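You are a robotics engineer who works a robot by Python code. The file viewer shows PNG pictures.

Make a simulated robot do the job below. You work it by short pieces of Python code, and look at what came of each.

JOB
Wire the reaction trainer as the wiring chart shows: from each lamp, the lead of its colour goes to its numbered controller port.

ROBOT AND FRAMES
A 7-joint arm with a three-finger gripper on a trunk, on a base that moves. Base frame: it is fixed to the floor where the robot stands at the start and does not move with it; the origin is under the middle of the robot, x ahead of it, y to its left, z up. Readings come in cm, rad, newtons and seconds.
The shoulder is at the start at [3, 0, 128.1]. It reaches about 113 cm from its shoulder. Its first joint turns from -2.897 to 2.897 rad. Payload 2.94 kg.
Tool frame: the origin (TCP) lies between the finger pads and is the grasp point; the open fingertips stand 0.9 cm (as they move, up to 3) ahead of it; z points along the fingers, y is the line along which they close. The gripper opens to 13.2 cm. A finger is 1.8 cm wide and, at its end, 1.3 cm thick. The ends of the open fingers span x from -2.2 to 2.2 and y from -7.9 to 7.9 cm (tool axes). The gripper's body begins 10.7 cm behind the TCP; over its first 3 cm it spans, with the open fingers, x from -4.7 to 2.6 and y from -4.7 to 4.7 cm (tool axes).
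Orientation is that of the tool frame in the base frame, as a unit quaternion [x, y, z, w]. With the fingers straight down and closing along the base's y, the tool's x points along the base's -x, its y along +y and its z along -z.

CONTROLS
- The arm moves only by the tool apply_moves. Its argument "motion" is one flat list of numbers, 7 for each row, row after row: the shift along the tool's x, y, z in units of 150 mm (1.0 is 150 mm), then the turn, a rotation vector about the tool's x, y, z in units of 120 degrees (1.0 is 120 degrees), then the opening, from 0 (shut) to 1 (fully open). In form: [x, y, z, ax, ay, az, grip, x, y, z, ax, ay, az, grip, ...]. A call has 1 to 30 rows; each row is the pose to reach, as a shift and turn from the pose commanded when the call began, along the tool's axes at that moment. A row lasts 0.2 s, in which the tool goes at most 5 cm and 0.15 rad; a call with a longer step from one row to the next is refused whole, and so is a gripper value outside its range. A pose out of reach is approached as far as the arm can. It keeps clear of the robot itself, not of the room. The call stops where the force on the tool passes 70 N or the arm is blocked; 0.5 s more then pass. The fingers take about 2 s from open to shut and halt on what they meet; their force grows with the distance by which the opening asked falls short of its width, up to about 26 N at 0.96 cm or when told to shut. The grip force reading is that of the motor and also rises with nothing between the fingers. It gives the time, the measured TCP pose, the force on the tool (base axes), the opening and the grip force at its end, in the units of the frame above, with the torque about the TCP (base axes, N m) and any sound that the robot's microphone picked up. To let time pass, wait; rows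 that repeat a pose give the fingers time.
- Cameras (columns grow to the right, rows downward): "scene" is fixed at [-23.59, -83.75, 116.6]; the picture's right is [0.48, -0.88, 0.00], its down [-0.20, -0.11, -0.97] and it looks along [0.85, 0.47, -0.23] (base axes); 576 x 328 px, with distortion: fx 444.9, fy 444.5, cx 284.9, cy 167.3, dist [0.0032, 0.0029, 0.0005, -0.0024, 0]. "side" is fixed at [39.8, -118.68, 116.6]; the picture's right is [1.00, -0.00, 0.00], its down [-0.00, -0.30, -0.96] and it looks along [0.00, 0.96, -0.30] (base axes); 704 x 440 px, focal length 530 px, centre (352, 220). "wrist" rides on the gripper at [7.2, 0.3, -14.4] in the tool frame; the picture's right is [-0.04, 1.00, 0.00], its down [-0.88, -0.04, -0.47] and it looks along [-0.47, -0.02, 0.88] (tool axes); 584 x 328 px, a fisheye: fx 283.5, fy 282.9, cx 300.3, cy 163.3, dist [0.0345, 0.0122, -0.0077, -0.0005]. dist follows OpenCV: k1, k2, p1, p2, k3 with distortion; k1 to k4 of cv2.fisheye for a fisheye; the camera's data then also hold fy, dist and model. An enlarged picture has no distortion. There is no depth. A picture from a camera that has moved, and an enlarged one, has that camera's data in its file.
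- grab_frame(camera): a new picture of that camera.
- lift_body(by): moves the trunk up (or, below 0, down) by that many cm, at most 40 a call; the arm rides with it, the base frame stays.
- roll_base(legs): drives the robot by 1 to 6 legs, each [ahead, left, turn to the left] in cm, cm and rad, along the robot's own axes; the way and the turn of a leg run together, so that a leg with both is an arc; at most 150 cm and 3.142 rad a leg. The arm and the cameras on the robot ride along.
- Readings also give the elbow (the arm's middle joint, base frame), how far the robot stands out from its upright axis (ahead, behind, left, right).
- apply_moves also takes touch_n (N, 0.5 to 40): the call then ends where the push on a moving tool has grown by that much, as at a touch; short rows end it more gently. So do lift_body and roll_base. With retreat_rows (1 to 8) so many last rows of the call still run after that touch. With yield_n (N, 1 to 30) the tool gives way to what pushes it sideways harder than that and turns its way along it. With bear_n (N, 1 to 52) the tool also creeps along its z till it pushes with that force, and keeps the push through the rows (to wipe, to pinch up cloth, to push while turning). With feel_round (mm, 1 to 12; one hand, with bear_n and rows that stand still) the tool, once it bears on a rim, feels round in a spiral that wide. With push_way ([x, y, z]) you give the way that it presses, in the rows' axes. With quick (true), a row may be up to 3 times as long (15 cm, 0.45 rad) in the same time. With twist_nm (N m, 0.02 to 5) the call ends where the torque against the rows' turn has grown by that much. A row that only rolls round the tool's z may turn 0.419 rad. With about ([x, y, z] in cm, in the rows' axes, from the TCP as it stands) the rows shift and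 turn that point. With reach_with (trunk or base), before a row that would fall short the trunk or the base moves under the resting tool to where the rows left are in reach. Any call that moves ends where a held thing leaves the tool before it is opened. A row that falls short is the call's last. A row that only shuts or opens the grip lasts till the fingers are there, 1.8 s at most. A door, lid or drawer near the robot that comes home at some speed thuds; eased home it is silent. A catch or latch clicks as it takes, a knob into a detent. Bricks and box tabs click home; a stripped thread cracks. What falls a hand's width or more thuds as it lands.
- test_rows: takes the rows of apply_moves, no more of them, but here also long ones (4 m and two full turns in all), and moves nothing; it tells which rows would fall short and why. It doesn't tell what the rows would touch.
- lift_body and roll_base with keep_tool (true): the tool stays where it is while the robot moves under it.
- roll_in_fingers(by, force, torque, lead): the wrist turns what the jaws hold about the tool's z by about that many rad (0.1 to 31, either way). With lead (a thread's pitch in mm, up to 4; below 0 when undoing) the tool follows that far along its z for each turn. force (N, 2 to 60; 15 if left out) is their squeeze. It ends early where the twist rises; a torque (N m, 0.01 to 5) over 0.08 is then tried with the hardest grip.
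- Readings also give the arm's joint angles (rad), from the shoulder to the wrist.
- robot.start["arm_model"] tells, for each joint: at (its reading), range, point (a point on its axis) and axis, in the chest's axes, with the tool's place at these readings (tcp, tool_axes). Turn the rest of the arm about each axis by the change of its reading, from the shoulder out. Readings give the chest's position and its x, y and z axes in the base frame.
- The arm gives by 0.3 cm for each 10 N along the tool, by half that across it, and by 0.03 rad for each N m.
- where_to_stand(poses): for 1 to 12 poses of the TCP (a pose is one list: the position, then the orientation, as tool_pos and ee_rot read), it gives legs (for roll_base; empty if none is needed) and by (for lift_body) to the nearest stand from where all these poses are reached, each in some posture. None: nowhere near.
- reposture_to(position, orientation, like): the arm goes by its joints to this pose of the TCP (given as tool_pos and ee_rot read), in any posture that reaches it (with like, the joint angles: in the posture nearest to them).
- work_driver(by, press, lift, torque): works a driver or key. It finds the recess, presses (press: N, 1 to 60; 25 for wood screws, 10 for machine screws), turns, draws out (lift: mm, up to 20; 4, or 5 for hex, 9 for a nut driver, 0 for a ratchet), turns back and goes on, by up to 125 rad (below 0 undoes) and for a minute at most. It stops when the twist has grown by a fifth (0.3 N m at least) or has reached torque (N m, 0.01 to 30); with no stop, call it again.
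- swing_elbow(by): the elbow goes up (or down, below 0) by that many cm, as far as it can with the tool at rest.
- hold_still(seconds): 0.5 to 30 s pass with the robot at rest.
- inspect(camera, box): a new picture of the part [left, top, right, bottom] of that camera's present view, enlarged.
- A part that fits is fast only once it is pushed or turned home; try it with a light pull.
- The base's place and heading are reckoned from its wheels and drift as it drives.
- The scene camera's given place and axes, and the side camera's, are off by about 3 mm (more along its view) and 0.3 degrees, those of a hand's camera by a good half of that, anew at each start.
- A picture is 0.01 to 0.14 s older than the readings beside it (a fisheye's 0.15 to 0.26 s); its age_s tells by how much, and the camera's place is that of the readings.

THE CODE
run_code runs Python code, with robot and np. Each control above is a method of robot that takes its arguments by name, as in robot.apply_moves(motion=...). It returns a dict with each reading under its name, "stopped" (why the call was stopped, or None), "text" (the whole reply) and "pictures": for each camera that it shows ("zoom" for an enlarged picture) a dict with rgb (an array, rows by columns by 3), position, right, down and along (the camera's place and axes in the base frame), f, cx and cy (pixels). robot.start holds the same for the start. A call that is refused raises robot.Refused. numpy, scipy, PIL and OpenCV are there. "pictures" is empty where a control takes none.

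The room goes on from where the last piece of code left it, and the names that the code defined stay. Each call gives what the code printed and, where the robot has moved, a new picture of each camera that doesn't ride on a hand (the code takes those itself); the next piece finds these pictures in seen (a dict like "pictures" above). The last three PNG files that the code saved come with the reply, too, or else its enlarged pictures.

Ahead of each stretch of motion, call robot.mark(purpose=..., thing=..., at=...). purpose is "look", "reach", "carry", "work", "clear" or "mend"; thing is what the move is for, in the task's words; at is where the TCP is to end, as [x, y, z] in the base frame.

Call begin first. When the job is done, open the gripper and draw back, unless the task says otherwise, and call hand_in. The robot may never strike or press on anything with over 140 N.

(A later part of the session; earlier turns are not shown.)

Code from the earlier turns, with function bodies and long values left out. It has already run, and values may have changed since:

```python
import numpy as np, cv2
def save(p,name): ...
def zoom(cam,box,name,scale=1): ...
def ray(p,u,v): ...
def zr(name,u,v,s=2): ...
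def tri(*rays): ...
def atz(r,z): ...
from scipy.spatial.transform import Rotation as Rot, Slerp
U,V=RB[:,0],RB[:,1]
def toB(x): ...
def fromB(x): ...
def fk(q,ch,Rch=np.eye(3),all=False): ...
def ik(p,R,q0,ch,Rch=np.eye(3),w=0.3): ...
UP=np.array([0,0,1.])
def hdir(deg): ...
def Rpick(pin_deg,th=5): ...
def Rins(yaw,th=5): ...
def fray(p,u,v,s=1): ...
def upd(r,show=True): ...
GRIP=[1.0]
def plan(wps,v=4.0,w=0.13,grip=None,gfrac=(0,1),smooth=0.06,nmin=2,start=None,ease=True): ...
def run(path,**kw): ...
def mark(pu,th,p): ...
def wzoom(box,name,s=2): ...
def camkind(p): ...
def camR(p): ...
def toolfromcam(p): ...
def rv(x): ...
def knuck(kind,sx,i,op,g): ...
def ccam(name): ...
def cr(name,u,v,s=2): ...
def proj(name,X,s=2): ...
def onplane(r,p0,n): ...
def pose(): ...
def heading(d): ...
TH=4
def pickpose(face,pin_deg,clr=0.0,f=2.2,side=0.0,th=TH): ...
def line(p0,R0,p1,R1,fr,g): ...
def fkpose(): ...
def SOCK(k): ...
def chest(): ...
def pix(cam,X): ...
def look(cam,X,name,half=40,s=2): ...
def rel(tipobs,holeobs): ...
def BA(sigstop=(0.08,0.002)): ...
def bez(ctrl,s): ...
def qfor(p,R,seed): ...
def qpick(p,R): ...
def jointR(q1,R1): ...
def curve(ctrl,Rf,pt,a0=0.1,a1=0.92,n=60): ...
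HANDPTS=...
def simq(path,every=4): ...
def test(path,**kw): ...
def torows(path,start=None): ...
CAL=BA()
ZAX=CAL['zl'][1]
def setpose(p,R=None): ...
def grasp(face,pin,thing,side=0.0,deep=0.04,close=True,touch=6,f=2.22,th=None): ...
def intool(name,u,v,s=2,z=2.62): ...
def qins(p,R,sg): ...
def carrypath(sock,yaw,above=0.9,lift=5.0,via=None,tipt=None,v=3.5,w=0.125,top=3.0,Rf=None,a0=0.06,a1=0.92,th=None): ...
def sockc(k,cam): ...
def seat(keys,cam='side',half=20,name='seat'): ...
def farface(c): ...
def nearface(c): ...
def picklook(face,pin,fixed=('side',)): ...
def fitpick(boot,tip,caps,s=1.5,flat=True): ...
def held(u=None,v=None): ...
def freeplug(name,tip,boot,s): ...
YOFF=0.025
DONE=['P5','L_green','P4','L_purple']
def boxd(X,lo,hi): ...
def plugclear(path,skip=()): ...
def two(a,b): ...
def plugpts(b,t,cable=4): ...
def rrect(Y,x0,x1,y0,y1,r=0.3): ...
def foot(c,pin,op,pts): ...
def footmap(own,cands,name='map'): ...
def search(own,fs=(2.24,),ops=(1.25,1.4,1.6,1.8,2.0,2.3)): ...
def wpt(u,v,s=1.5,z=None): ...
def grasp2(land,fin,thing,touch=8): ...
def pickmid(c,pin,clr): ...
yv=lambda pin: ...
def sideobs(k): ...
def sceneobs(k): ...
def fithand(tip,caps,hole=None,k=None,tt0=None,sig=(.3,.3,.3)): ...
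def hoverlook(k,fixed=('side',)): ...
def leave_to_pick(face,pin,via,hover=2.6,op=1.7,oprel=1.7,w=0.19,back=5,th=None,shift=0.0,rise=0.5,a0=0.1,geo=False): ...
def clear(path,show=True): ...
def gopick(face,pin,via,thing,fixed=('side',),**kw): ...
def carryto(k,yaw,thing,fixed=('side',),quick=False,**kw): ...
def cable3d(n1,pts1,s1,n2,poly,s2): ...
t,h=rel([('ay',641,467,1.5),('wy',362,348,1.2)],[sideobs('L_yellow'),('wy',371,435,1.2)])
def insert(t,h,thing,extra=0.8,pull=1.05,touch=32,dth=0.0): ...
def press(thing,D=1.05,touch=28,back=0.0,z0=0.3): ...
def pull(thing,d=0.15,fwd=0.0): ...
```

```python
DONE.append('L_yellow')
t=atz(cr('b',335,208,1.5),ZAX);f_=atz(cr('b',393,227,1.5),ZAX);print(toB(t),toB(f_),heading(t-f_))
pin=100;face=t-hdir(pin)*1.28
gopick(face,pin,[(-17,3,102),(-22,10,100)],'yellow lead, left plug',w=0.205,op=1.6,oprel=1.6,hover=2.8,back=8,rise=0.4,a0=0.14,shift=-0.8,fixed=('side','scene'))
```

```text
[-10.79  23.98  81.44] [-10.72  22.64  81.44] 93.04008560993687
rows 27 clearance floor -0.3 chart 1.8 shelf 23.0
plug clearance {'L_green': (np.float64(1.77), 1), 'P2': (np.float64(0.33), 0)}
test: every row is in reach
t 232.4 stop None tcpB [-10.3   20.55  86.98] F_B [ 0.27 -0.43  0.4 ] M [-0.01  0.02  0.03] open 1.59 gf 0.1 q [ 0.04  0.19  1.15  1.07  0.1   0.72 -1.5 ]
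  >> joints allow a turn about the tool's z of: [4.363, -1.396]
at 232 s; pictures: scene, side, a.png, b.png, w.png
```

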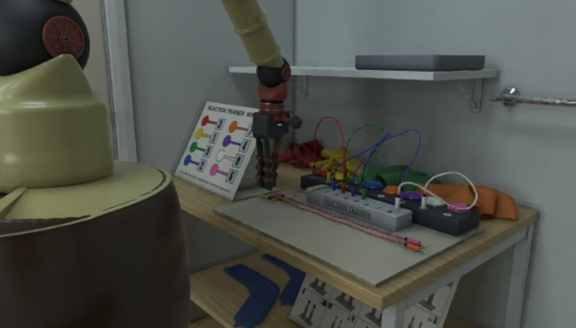

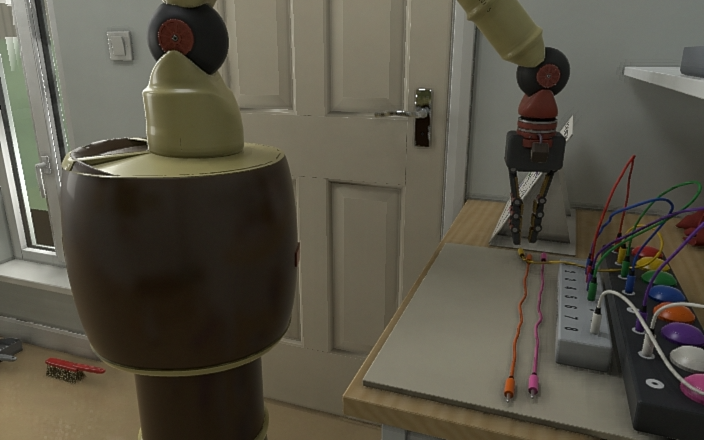

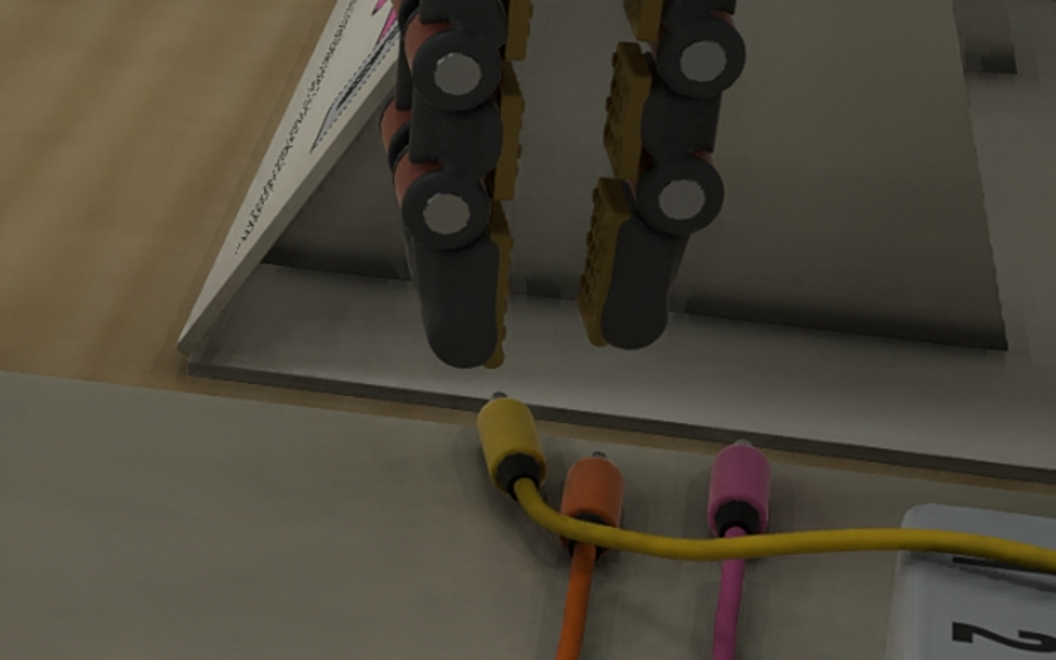

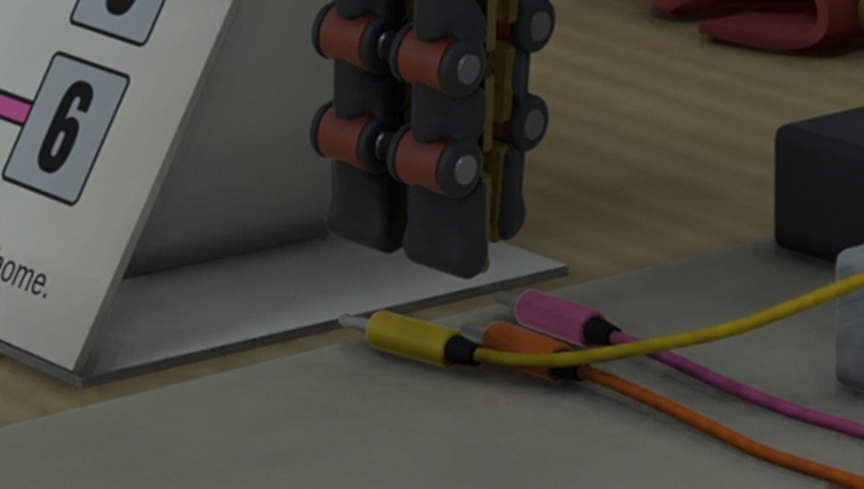

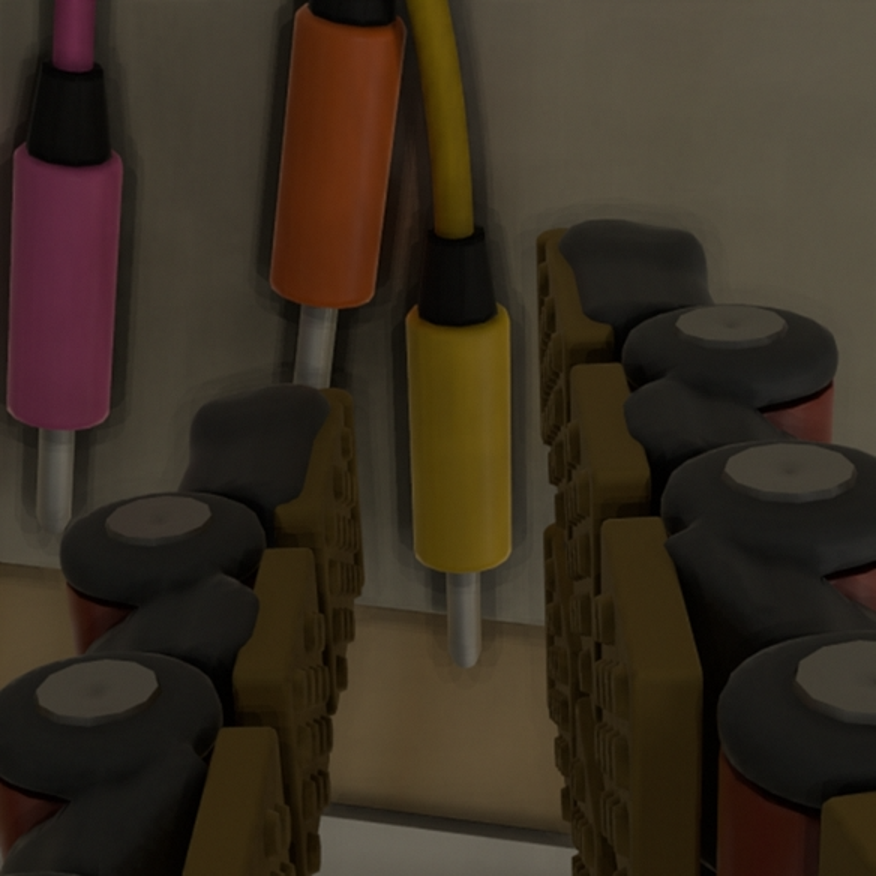

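```python
face,ppin=fitpick([('w',455,233),('a',524,487),('b',475,354)],[('w',465,654),('a',498,398),('b',346,321)],[('a',('F',1,0),447,213),('a',('F',1,1),457,73),('a',('T',1,0),681,200),('a',('T',1,1),702,60),('b',('F',1,0),465,170),('b',('F',1,1),466,69)],flat=False)
a=hdir(ppin);of=wpt(321,297);ob=wpt(352,5);oa=(of-ob)/np.linalg.norm(of-ob);print('orange face',toB(of),heading(oa),'tip',toB(two((599,458),(466,329))))
PLUGS={'yellow':(face-3.38*a,face+1.28*a),'orange':(of-3.38*oa,of+1.3*oa),'pink':(wpt(74,67),wpt(53,520))}
print('chart foot',toB(two((182,350),(77,370))),'base',toB(tri(cr('s4',332,210),cr('c2',897,115))[0]),'top',toB(tri(cr('C',540,220),cr('S',1146,268))[0]))
po=plugpts(*PLUGS['yellow'],1.5);pn=plugpts(*PLUGS['orange'])
for f in(0.0,0.2,0.4,0.6):
    for s in(0,.2):
        c=face-a*f+s*yv(ppin);print(f,s,'own',round(foot(c,ppin,1.59,po),2),'orange',round(foot(c,ppin,1.59,pn),2))
c=face-a*0.15+0.15*yv(ppin)
for th in(4,10,12):
    pg,Rg=pickpose(c,ppin,clr=0.03,f=0,side=YOFF,th=th);X=np.array([toB(pg+Rg@x) for x in HANDPTS]);i=X[:,1].argmax();print(th,'farthest left',X[i])
footmap('yellow',[(c,ppin,1.59)])
```

```text
dp [ 0.12 -0.04 -0.04] face [-10.63  22.75  81.44] pin 98.9 pitch -0.6 maxres 1.4
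orange face [-8.93 20.23 81.44] 90.19965608369294 tip [-8.88 21.35 81.45]
chart foot [-16.88  27.24  80.56] base [-0.79 26.89 80.29] top [ -3.93  26.87 103.11]
0.0 0 own 0.29 orange 0.61
0.0 0.2 own 0.09 orange 0.61
0.2 0 own 0.29 orange 0.41
0.2 0.2 own 0.09 orange 0.41
0.4 0 own 0.29 orange 0.21
0.4 0.2 own 0.09 orange 0.21
0.6 0 own 0.29 orange 0.01
0.6 0.2 own 0.09 orange 0.01
4 farthest left [-9.09 26.69 95.74]
10 farthest left [-8.86 25.19 81.67]
12 farthest left [-8.85 25.17 81.83]
at 232 s; pictures: map.png
```

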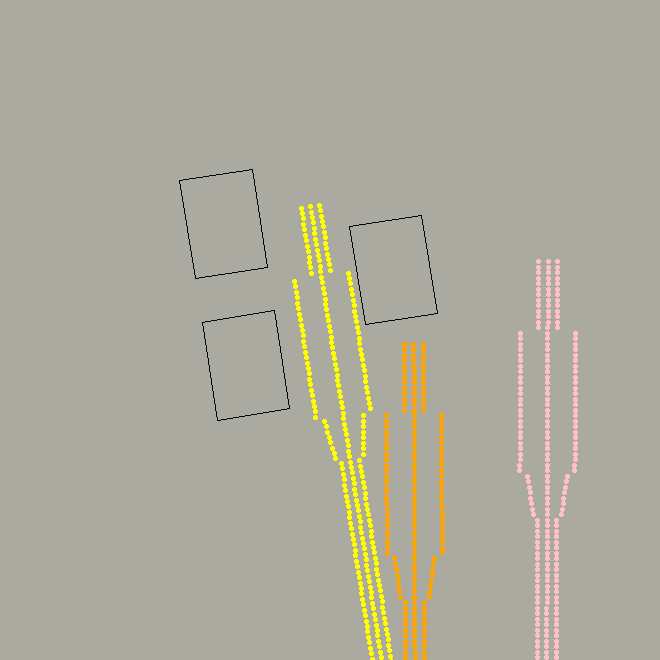

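```python
p0,R0=pose();g=GRIP[0];c=face-a*0.33+0.12*yv(ppin)
pg,Rg=pickpose(c,ppin,clr=0.06,f=0,side=YOFF,th=8.5);H=p0[2]-pg[2];y=yv(ppin)
sl=Slerp([0,1],Rot.from_matrix([R0,Rg]))
path=[(p0+np.r_[(pg-p0)[:2]*k,-(H-1.3)*j],sl(min(1,k*1.3)).as_matrix(),g) for k,j in((.2,.1),(.45,.25),(.7,.45),(.9,.7),(1,1))]
path+=[(pg+UP*h,Rg,g) for h in(.85,.45,.18,0.02)]+[(pg+y*d,Rg,g) for d in(.2,.6,1.05,1.5,1.95,2.3,2.45)]
clear(path);test(path)
mark('reach','yellow lead, left plug: draw it clear of the orange plug',path[-1][0])
run(path,touch_n=6)
p,R=pose();look('wrist',p+R@np.array([0.5,0,2.6]),'w',55,1.5);look('side',p+R@np.array([1,0,1.0]),'a',52,1.5);
```

```text
rows 16 clearance floor -0.1 chart 1.1 shelf 99.0
test: every row is in reach
t 236.0 stop None tcpB [-12.97  21.75  84.15] F_B [-0.54  0.01 -0.2 ] M [0.   0.02 0.  ] open 1.59 gf 0.1 q [ 0.04  0.17  1.21  1.11  0.24  0.64 -1.61]
  >> joints allow a turn about the tool's z of: [4.538, -1.396]
at 236 s; pictures: scene, side, w.png, a.png
```

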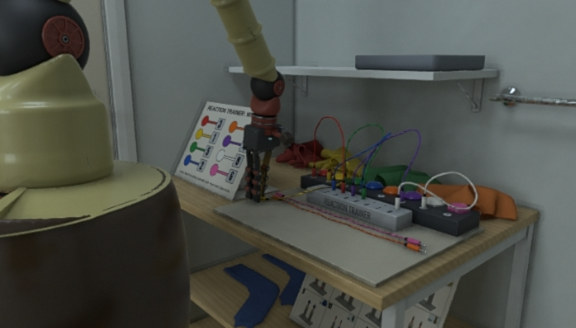

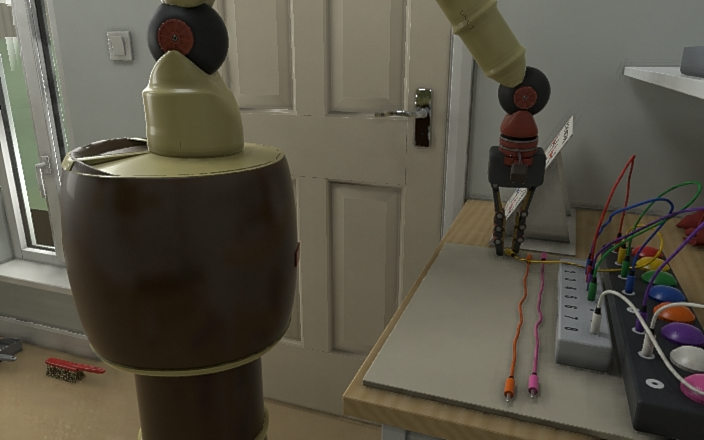

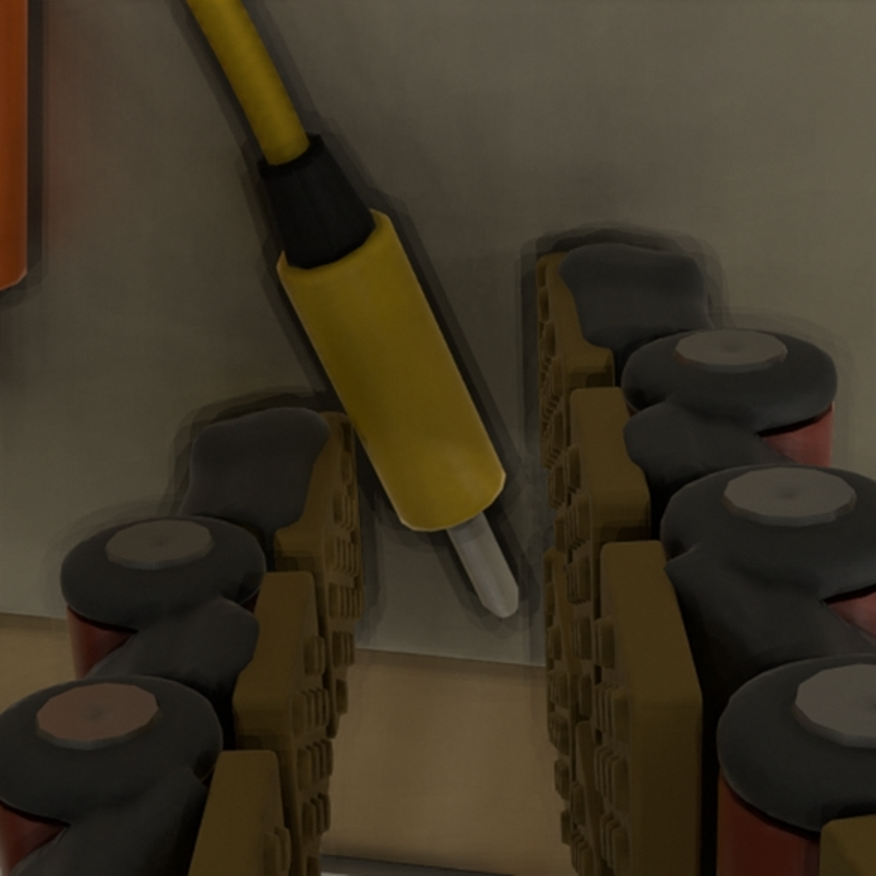

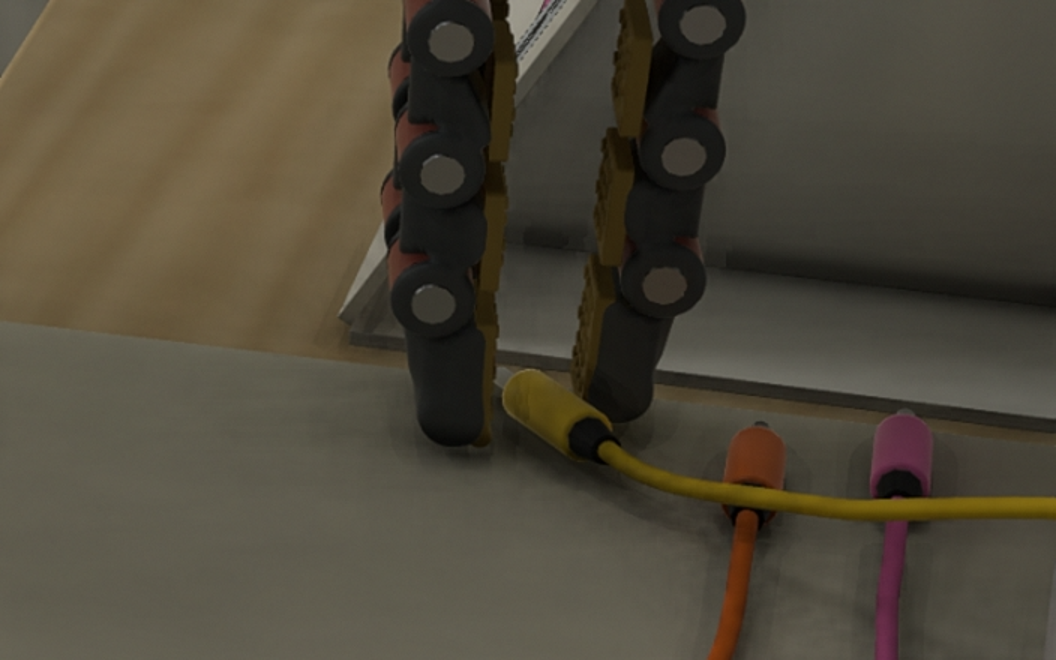

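```python
face,ppin=fitpick([('w',289,153),('a',607,450)],[('w',502,600),('a',501,385)],[('a',('F',1,0),433,304),('a',('F',1,1),441,174),('a',('T',1,0),664,286),('a',('T',1,1),683,157)],flat=False)
a=hdir(ppin);PLUGS['yellow']=(face-3.38*a,face+1.28*a);po=plugpts(*PLUGS['yellow'],1.5)
p0,R0=pose();c0=p0+R0@np.array([0,-YOFF,2.7]);h0=heading(-R0[:,0]);th0=np.degrees(np.arcsin(-R0[2,0]));print(toB(c0),h0,th0)
cands=[];path=[];g=GRIP[0]
l0=(c0-face)@yv(ppin);f0=-(c0-face)@a;print('start lateral',l0,'f',f0)
for k,j,l in[(.15,.02,.2),(.4,.08,.5),(.65,.2,.8),(.85,.4,.95),(1,.65,1),(1,.87,1),(1,1,1)]:
    pin=h0+(ppin-h0)*k;c=face-a*(f0+(2.26-f0)*j)+yv(ppin)*(l0+(0.12-l0)*l)
    print(round(pin,1),'own',round(foot(c,pin,1.59,po),2),'orange',round(foot(c,pin,1.59,pn),2))
    pg,Rg=pickpose(c,pin,clr=0.08 if j<1 else -0.06,f=0,side=YOFF,th=th0+(TH-th0)*max(j,k*.6));path.append((pg,Rg,g))
clear(path)
```

```text
dp [ 0.05 -0.02 -0.05] face [-13.03  21.96  81.23] pin 118.1 pitch -4.7 maxres 1.5
[-13.01  22.01  81.42] 99.15312375026309 8.25800611635004
start lateral -0.04303419628975997 f -0.042468691223735255
102.0 own 0.1 orange 1.72
106.7 own 0.12 orange 1.69
111.5 own 0.13 orange 1.6
115.3 own 0.15 orange 1.4
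118.1 own 0.17 orange 1.08
118.1 own 0.17 orange 0.65
118.1 own 0.17 orange 0.45
rows 7 clearance floor -0.2 chart 1.8 shelf 99.0
at 236 s; pictures: none, as the robot has not moved
```

```python
face,ppin=fitpick([('w',289,153),('a',607,450)],[('w',502,600)],[('a',('F',1,0),433,304),('a',('F',1,1),441,174),('a',('T',1,0),664,286),('a',('T',1,1),683,157)],flat=True)
a=hdir(ppin);PLUGS['yellow']=(face-3.38*a,face+1.28*a);po=plugpts(*PLUGS['yellow'],1.5)
p0,R0=pose();c0=p0+R0@np.array([0,-YOFF,2.7]);h0=heading(-R0[:,0]);path=[];worst=9
l0=(c0-face)@yv(ppin);f0=-(c0-face)@a
for k,j,l in[(.15,.02,.2),(.4,.08,.5),(.65,.2,.8),(.85,.4,.95),(1,.65,1),(1,.87,1),(1,1,1)]:
    pin=h0+(ppin-h0)*k;c=face-a*(f0+(2.28-f0)*j)+yv(ppin)*(l0+(0.08-l0)*l)
    o=(foot(c,pin,1.59,po),foot(c,pin,1.59,pn));print(round(pin,1),np.round(o,2));worst=min(worst,*o)
    pg,Rg=pickpose(c,pin,clr=0.08 if j<1 else -0.06,f=0,side=YOFF,th=th0+(TH-th0)*max(j,k*.6));path.append((pg,Rg,g))
path+=[(pg,Rg,g),(pg,Rg,0.),(pg,Rg,0.)]
if worst>0:
    mark('reach','yellow lead, left plug',pg);r=run(path,touch_n=7);held()
    p,R=pose();look('side',p+R@np.array([-1.5,0,1.0]),'a',52,1.5);look('scene',p+R@np.array([-1.5,0,1.0]),'b',32,1.5)
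```

```text
dp [ 0.04  0.   -0.03] face [-13.06  21.96  81.34] pin 118.8 pitch -1.7 maxres 3.0
102.1 [0.11 1.74]
107.0 [0.14 1.71]
111.9 [0.17 1.6 ]
115.8 [0.19 1.39]
118.8 [0.21 1.09]
118.8 [0.21 0.65]
118.8 [0.21 0.43]
t 239.4 stop None tcpB [-12.14  19.84  83.79] F_B [-0.64  0.29  0.3 ] M [ 0.02 -0.02  0.03] open 1.02 gf 25.6 q [ 0.04  0.21  1.19  1.07  0.12  0.68 -1.85]
  >> mean force: [-0.4, 0.01, 1.4]
  >> joints allow a turn about the tool's z of: [4.712, -1.047]
at 239 s; pictures: scene, side, w.png, a.png, b.png
```

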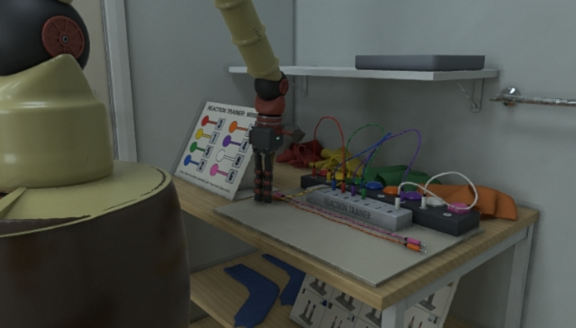

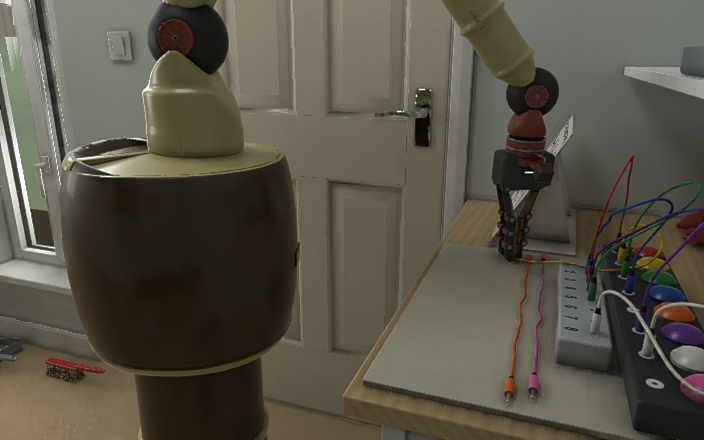

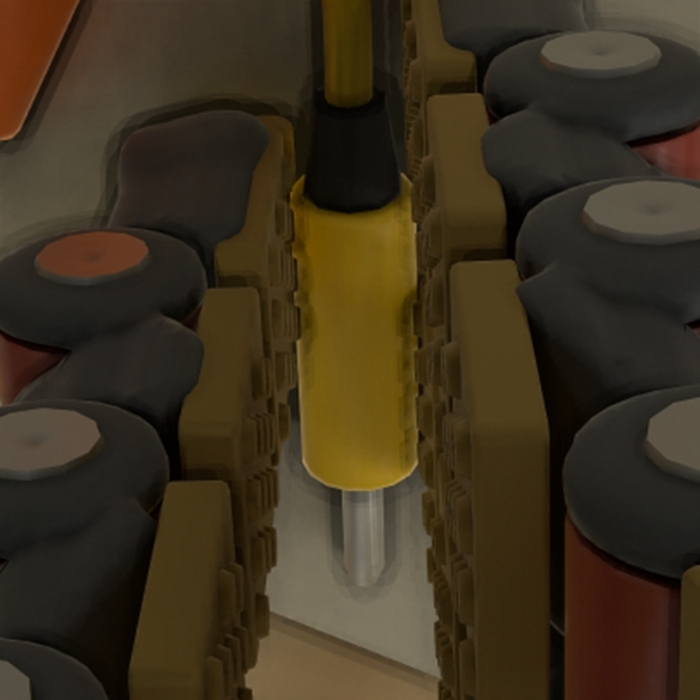

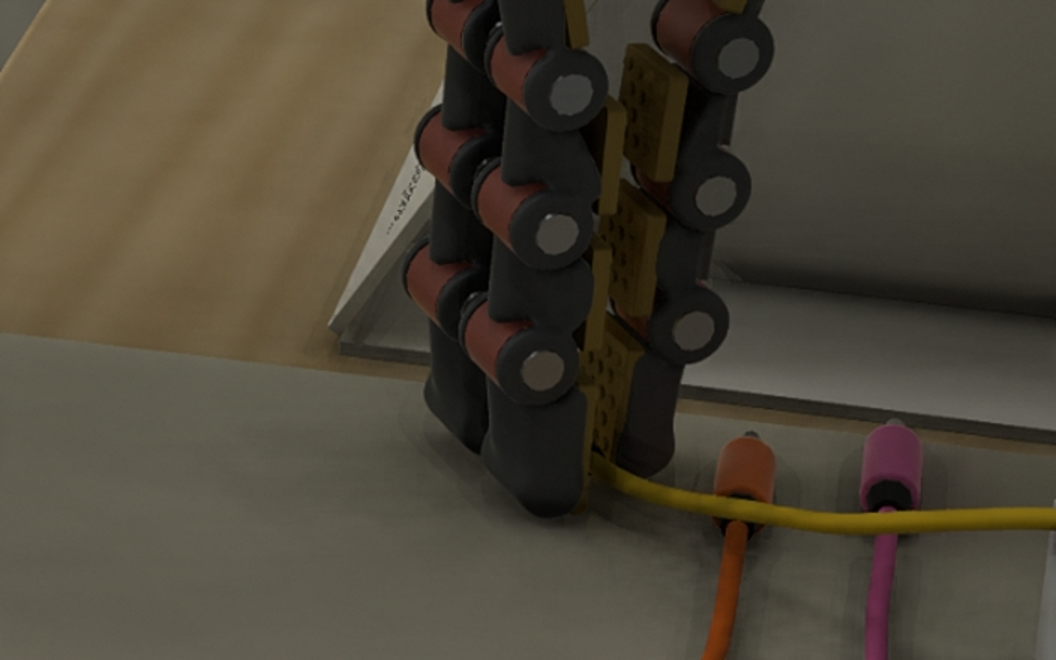

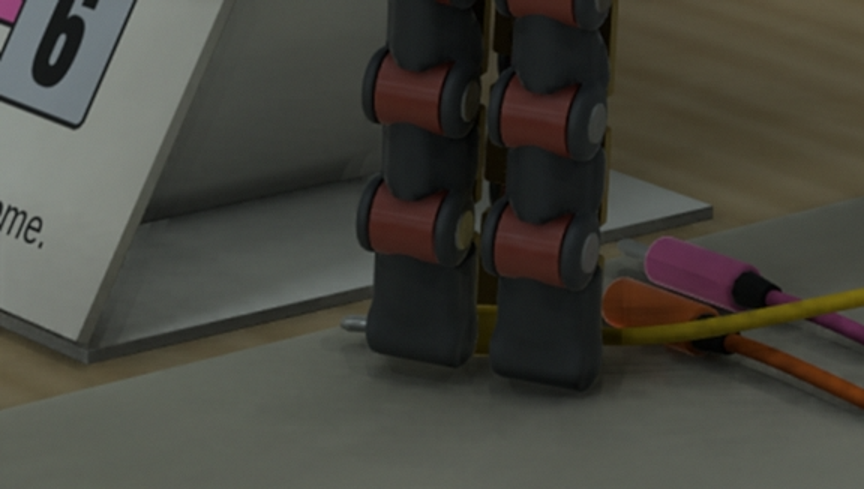

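```python
TIPT,_,_=fithand([('b',349,324,1.5),('w',364,571,1.2)],[('a',('F',1,0),542,370,1.5),('a',('T',1,0),693,330,1.5),('a',('F',1,1),557,234,1.5),('b',('F',1,0),589,248,1.5),('b',('F',1,1),597,124,1.5)])
kw=dict(via=[(-10,14,94),(-5,11.5,90)],top=1.6,lift=5,a0=0.08,a1=0.88,above=0.95,th=5.5)
carryto('P1',-4,'yellow lead to port 1',fixed=('side','scene'),**kw)
```

```text
dp [ 0.1  -0.11 -0.03] tip in tool [-3.35 -0.04  2.73] maxres 1.8
rows 18 clearance floor 0.9 chart 3.0 shelf 99.0
plug clearance {'P2': (np.float64(0.8), 17)}
test: every row is in reach
t 243.5 stop None tcpB [-2.73 10.61 89.16] F_B [-0.76  0.03 -0.2 ] M [0.04 0.04 0.01] open 1.02 gf 26.2 q [ 0.04  0.22  1.57  1.17 -2.73  1.31 -0.07]
  >> joints allow a turn about the tool's z of: [2.967, -2.967]
at 243 s; pictures: scene, side, a.png, b.png, w.png
```

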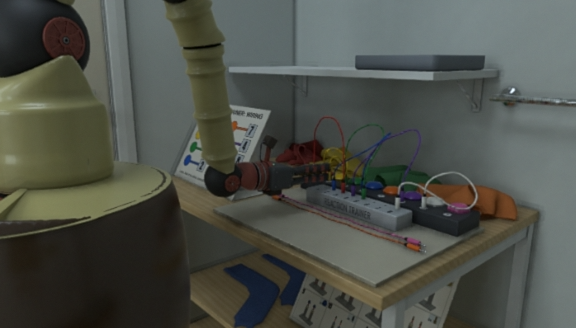

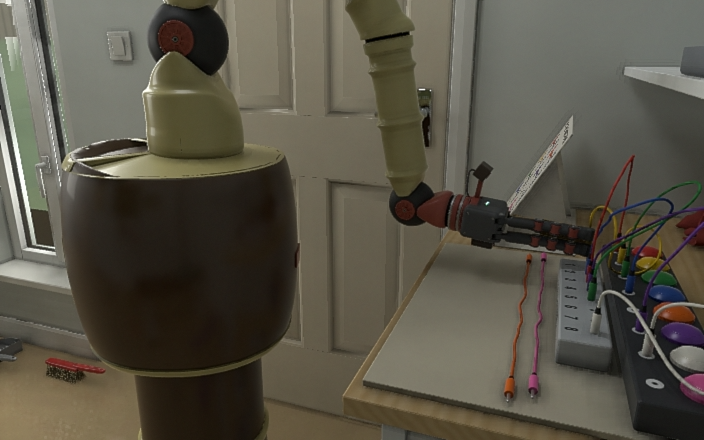

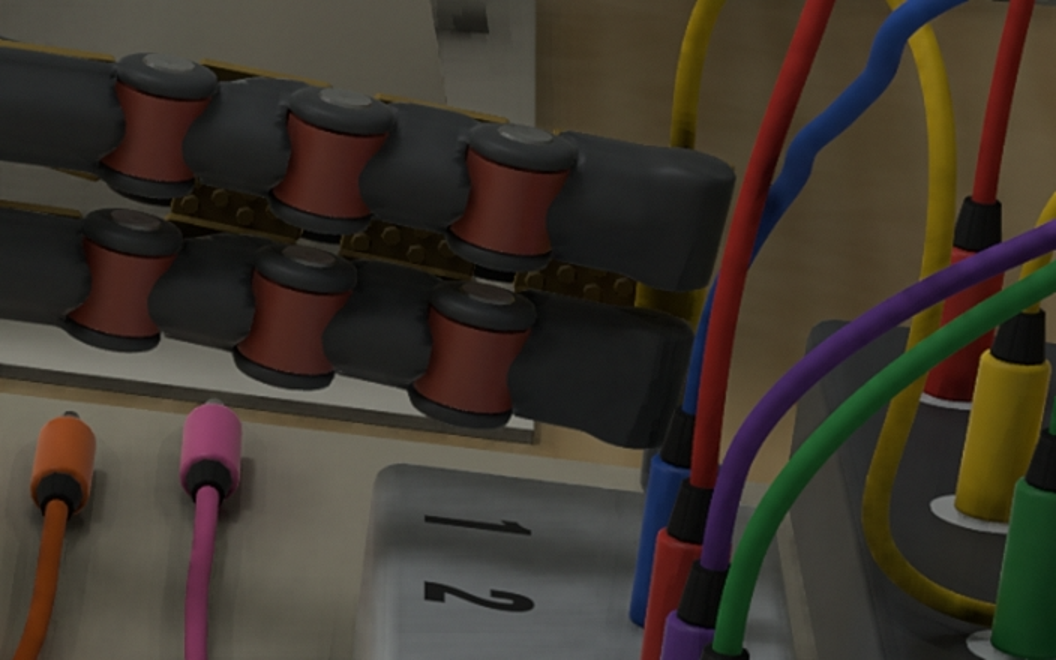

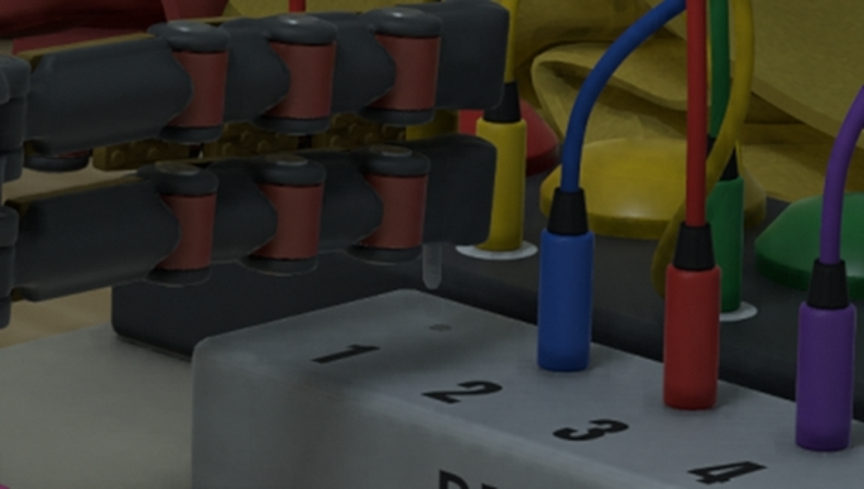

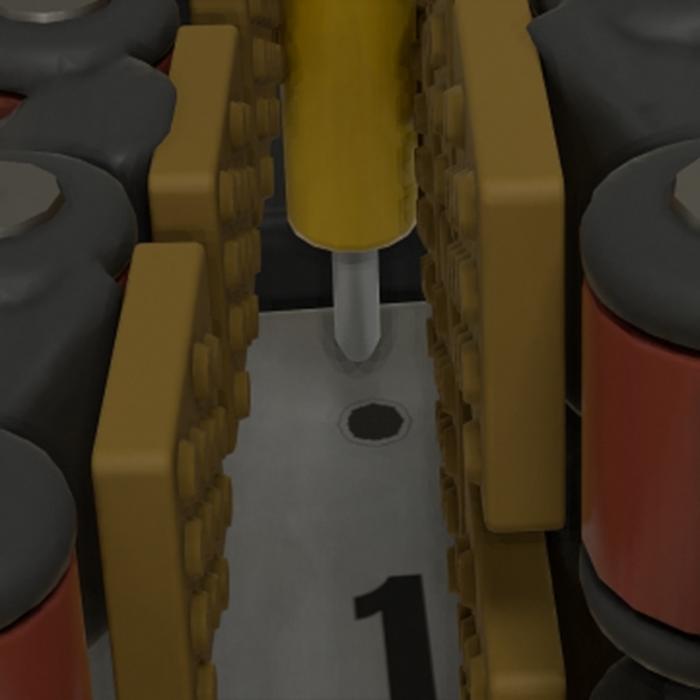

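```python
def insert(t,h,thing,extra=0.95,pull=1.2,touch=36,dth=0.0,back=0.15):
    p0,R0=pose();d=h-t;lat=np.r_[d[:2],0];H=-d[2];D=H+1.3+extra;tt=R0.T@(t-p0);hb=-R0[:,2]*[1,1,0]
    print('tip in tool',tt,'D',round(D,2))
    pre=max(H-0.38,0.1);n0=2 if np.linalg.norm(lat)<0.2 and not dth else 3;zs=list(np.linspace(0,pre,n0+1)[1:])+list(np.arange(pre+0.17,D-0.05,0.2))+[D,D]
    def P(dz):
        a=min(1,dz/pre*1.5);R=R0@rv([0,-np.radians(dth)*a,0]);return (t+lat*a-UP*dz-R@tt+hb*back*max(0,(dz-H-0.9)/(D-H-0.9)),R,0.0)
    path=[P(dz) for dz in zs]+[P(D-u) for u in(pull*.45,pull*.8,pull,pull,pull)]
    mark('work',thing,path[-1][0]);r=run(path,touch_n=touch);return r
t,h=rel([('b',432,279,1.5),('w',358,343,1.2)],[('b',440,327,1.5),('w',376,422,1.2)])
o,d=cr('a',684,140,1.5);b=onplane((o,d),t,V);o,d=cr('a',655,470,1.5);b2=onplane((o,d),t,V);print('lean',np.degrees(np.arctan2((b-b2)@U,(b-b2)[2])))
if np.linalg.norm((h-t)[:2])<0.45:
    insert(t,h,'yellow plug into port 1',extra=0.85,pull=1.15)
    look('wrist',SOCK('P1')+UP*1.2,'w',36,1.0);seat(['P1'],'scene',half=12)
```

```text
tip [-0.27 10.16 85.58] [0. 0.] hole [-0.13 10.04 84.65] [0.01 0.01] hole-tip [ 0.14 -0.12 -0.93]
lean -2.6755607575121405
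tip in tool [-3.43 -0.02  2.86] D 3.08
t 248.0 stop None tcpB [-2.53 10.51 87.02] F_B [ 1.07  3.4  -6.2 ] M [0.07 0.2  0.06] open 1.02 gf 26.2 q [ 0.04  0.37  1.46  1.2  -2.75  1.37 -0.04]
  >> mean force: [1.56, 1.69, -6.11]
  >> joints allow a turn about the tool's z of: [2.967, -2.967]
  >> heard: snap
at 248 s; pictures: scene, side, w.png, seat.png
```

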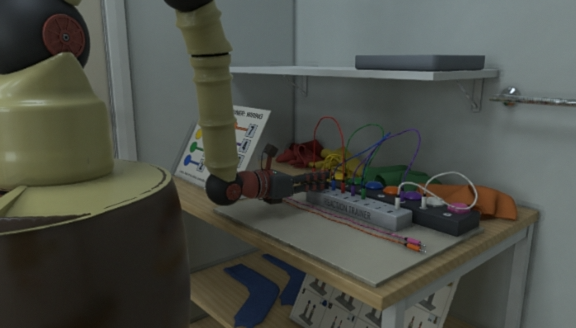

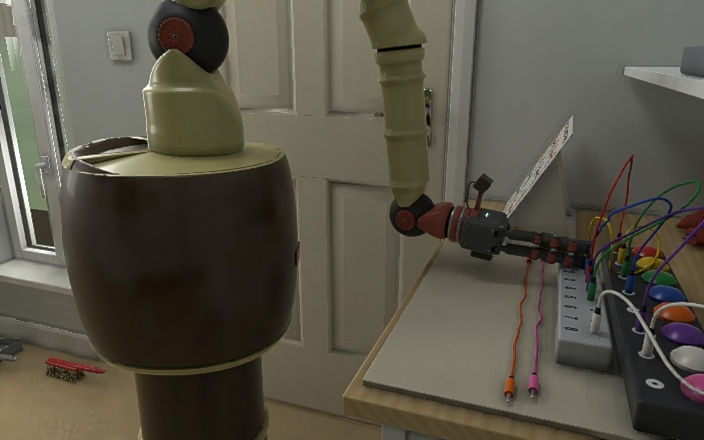

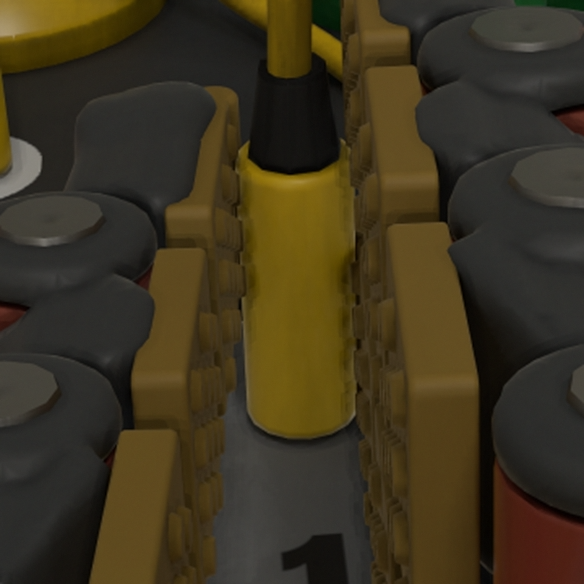

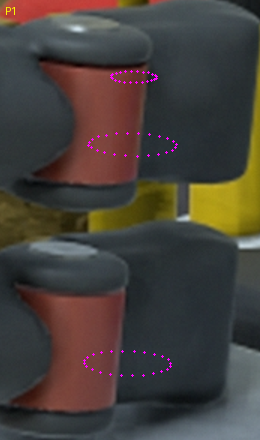

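```python
DONE.append('P1')
look('side',fromB([-8,-21.5,81.5]),'tmp2',44,1.5)
face=nearface('orange');pin=-90
print(proj('tmp2',np.array([CAL['pts']['nt_orange'],CAL['pts']['nt_pink']]),1.5))
gopick(face,pin,[(-17,10,101),(-18,-14,100)],'orange lead, right plug',w=0.2,op=1.6,oprel=1.6,hover=2.0,back=8,rise=0.4,a0=0.12)
```

```text
[[388.84 535.  ]
 [679.2  487.35]]
rows 28 clearance floor -0.1 chart 10.6 shelf 99.0
plug clearance {'P2': (np.float64(0.48), 0)}
test: every row is in reach
t 255.9 stop None tcpB [ -8.89 -21.29  86.01] F_B [ 0.05  1.3  -1.  ] M [-0.    0.04  0.01] open 1.55 gf 0.1 q [ 0.7   0.23  1.2   0.96 -0.09  0.73  1.3 ]
  >> joints allow a turn about the tool's z of: [1.571, -4.189]
at 256 s; pictures: scene, side, tmp2.png, a.png, w.png
```

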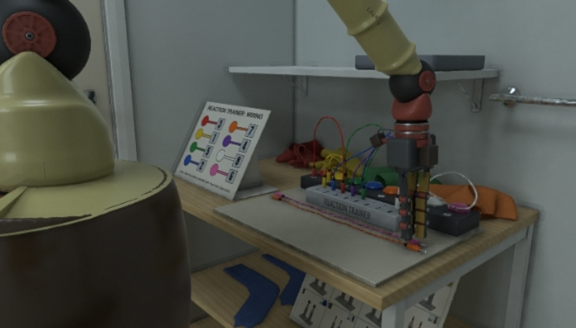

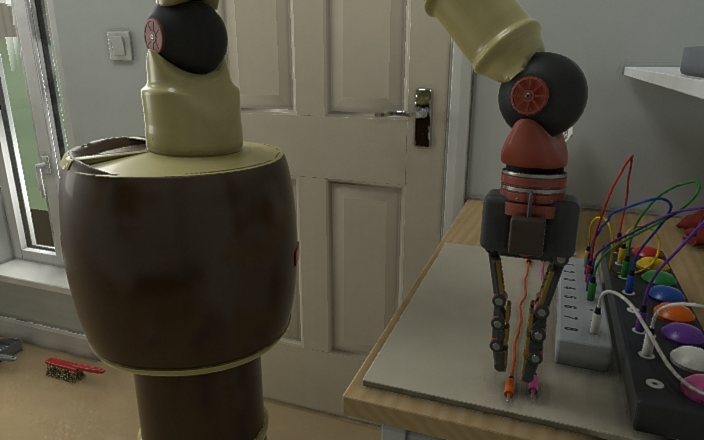

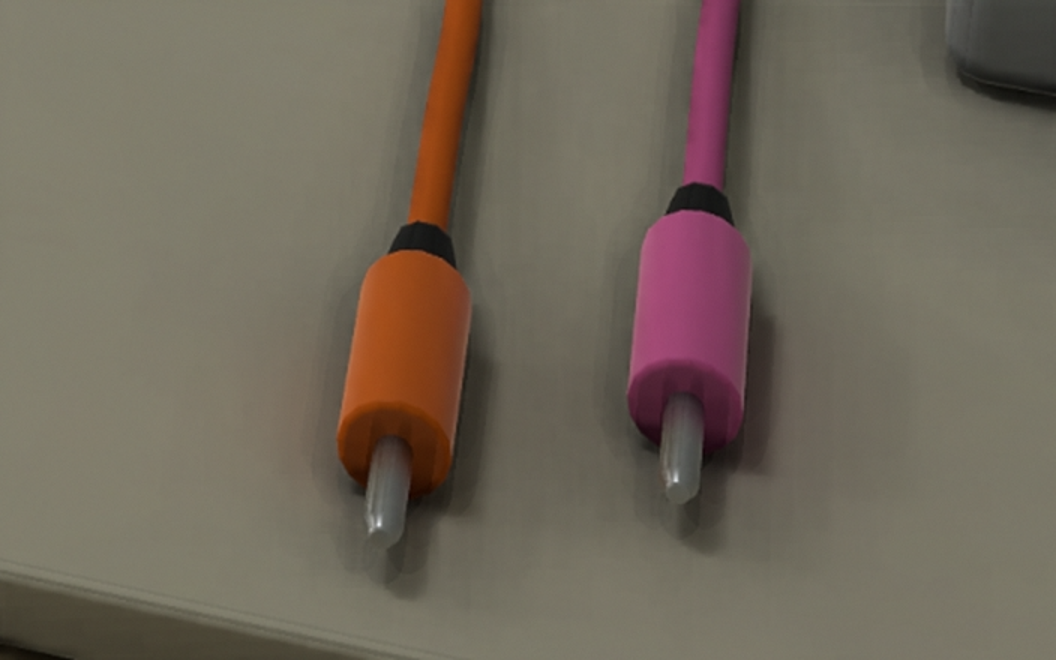

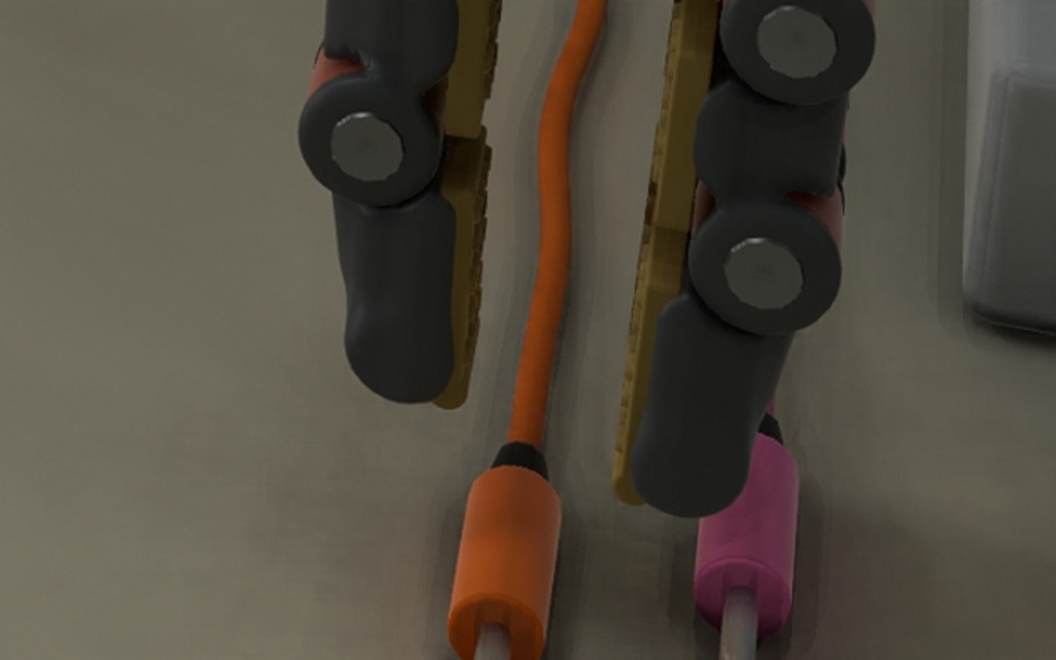

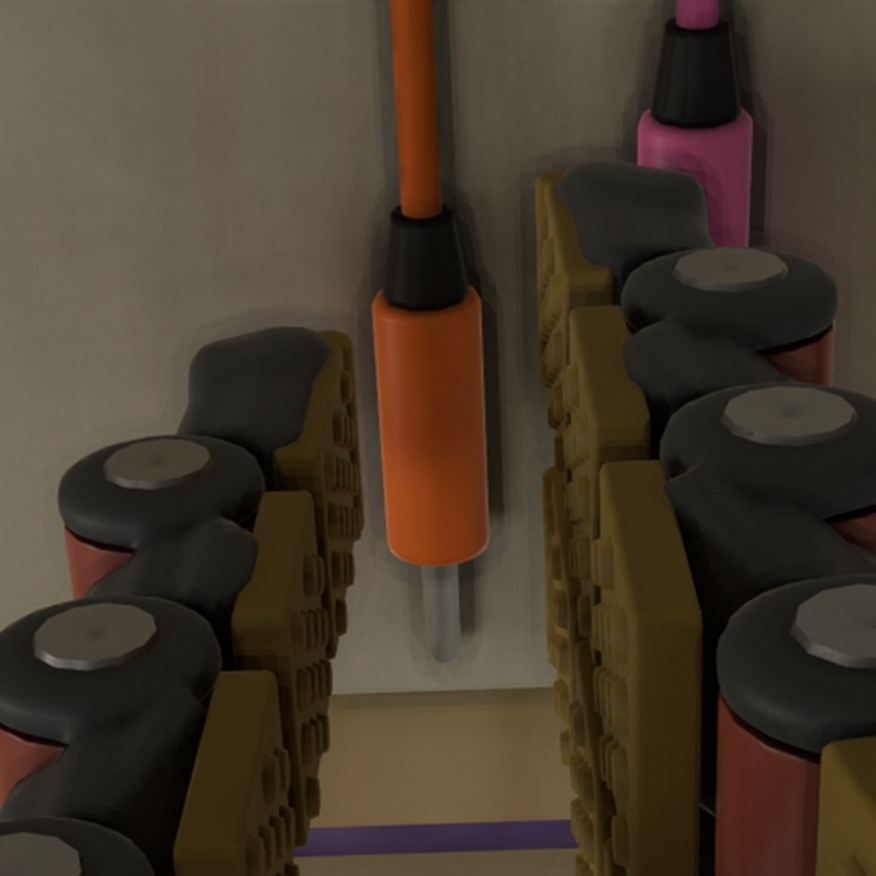

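```python
face,pin=fitpick([('w',422,212),('a',525,449)],[('w',443,647)],[('a',('F',-1,0),763,273),('a',('T',-1,0),367,147),('a',('F',-1,1),796,42)])
grasp(face,pin,'orange lead, right plug',side=-0.19,f=2.3,deep=0.07)
held()
p,R=pose();look('side',p+R@np.array([-1.5,0,1.0]),'a',52,1.5)
TIPT=np.array([-3.6,-0.02,2.66])
kw=dict(via=[(-12,-14,97),(-9,-10,92),(-1,-7.8,87.2)],top=1.1,lift=6,a0=0.08,a1=0.8,above=0.95)
path=carrypath(SOCK('L_orange'),28,**kw);clear(path);plugclear(path);test(path);
for p,R,g in path[::2]:
    b=p+R@np.array([1.2,0,2.4]);print(toB(p+R@TIPT),'span',np.linalg.norm(b-CAL['pts']['fb_orange']).round(1))
```

```text
dp [ 0.06  0.04 -0.07] face [ -9.   -23.56  81.45] pin -90.0 pitch -0.3 maxres 1.2
t 258.9 stop None tcpB [ -9.23 -21.03  83.96] F_B [-0.1  -0.57  0.  ] M [ 0.    0.02 -0.01] open 0.99 gf 26.4 q [ 0.7   0.24  1.22  0.96 -0.1   0.69  1.31]
  >> mean force: [0.01, 0.02, 0.12]
  >> joints allow a turn about the tool's z of: [1.571, -4.189]
rows 20 clearance floor 1.0 chart 30.3 shelf 20.3
plug clearance {'P5': (np.float64(0.79), 19), 'L_purple': (np.float64(1.96), 18), 'P8': (np.float64(0.89), 19)}
test: every row is in reach
[ -9.27 -24.75  82.67] span 36.7
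[ -9.6  -22.87  87.68] span 35.4
[ -9.73 -19.51  90.86] span 33.3
[ -9.29 -16.68  91.95] span 31.7
[ -8.36 -14.25  92.05] span 30.4
[ -6.98 -12.13  91.56] span 29.4
[ -5.14 -10.22  90.67] span 28.5
[-2.8  -8.42 89.5 ] span 27.8
[ 0.23 -6.56 88.11] span 27.3
[ 4.24 -4.3  86.29] span 26.6
at 259 s; pictures: scene, side, w.png, a.png
```

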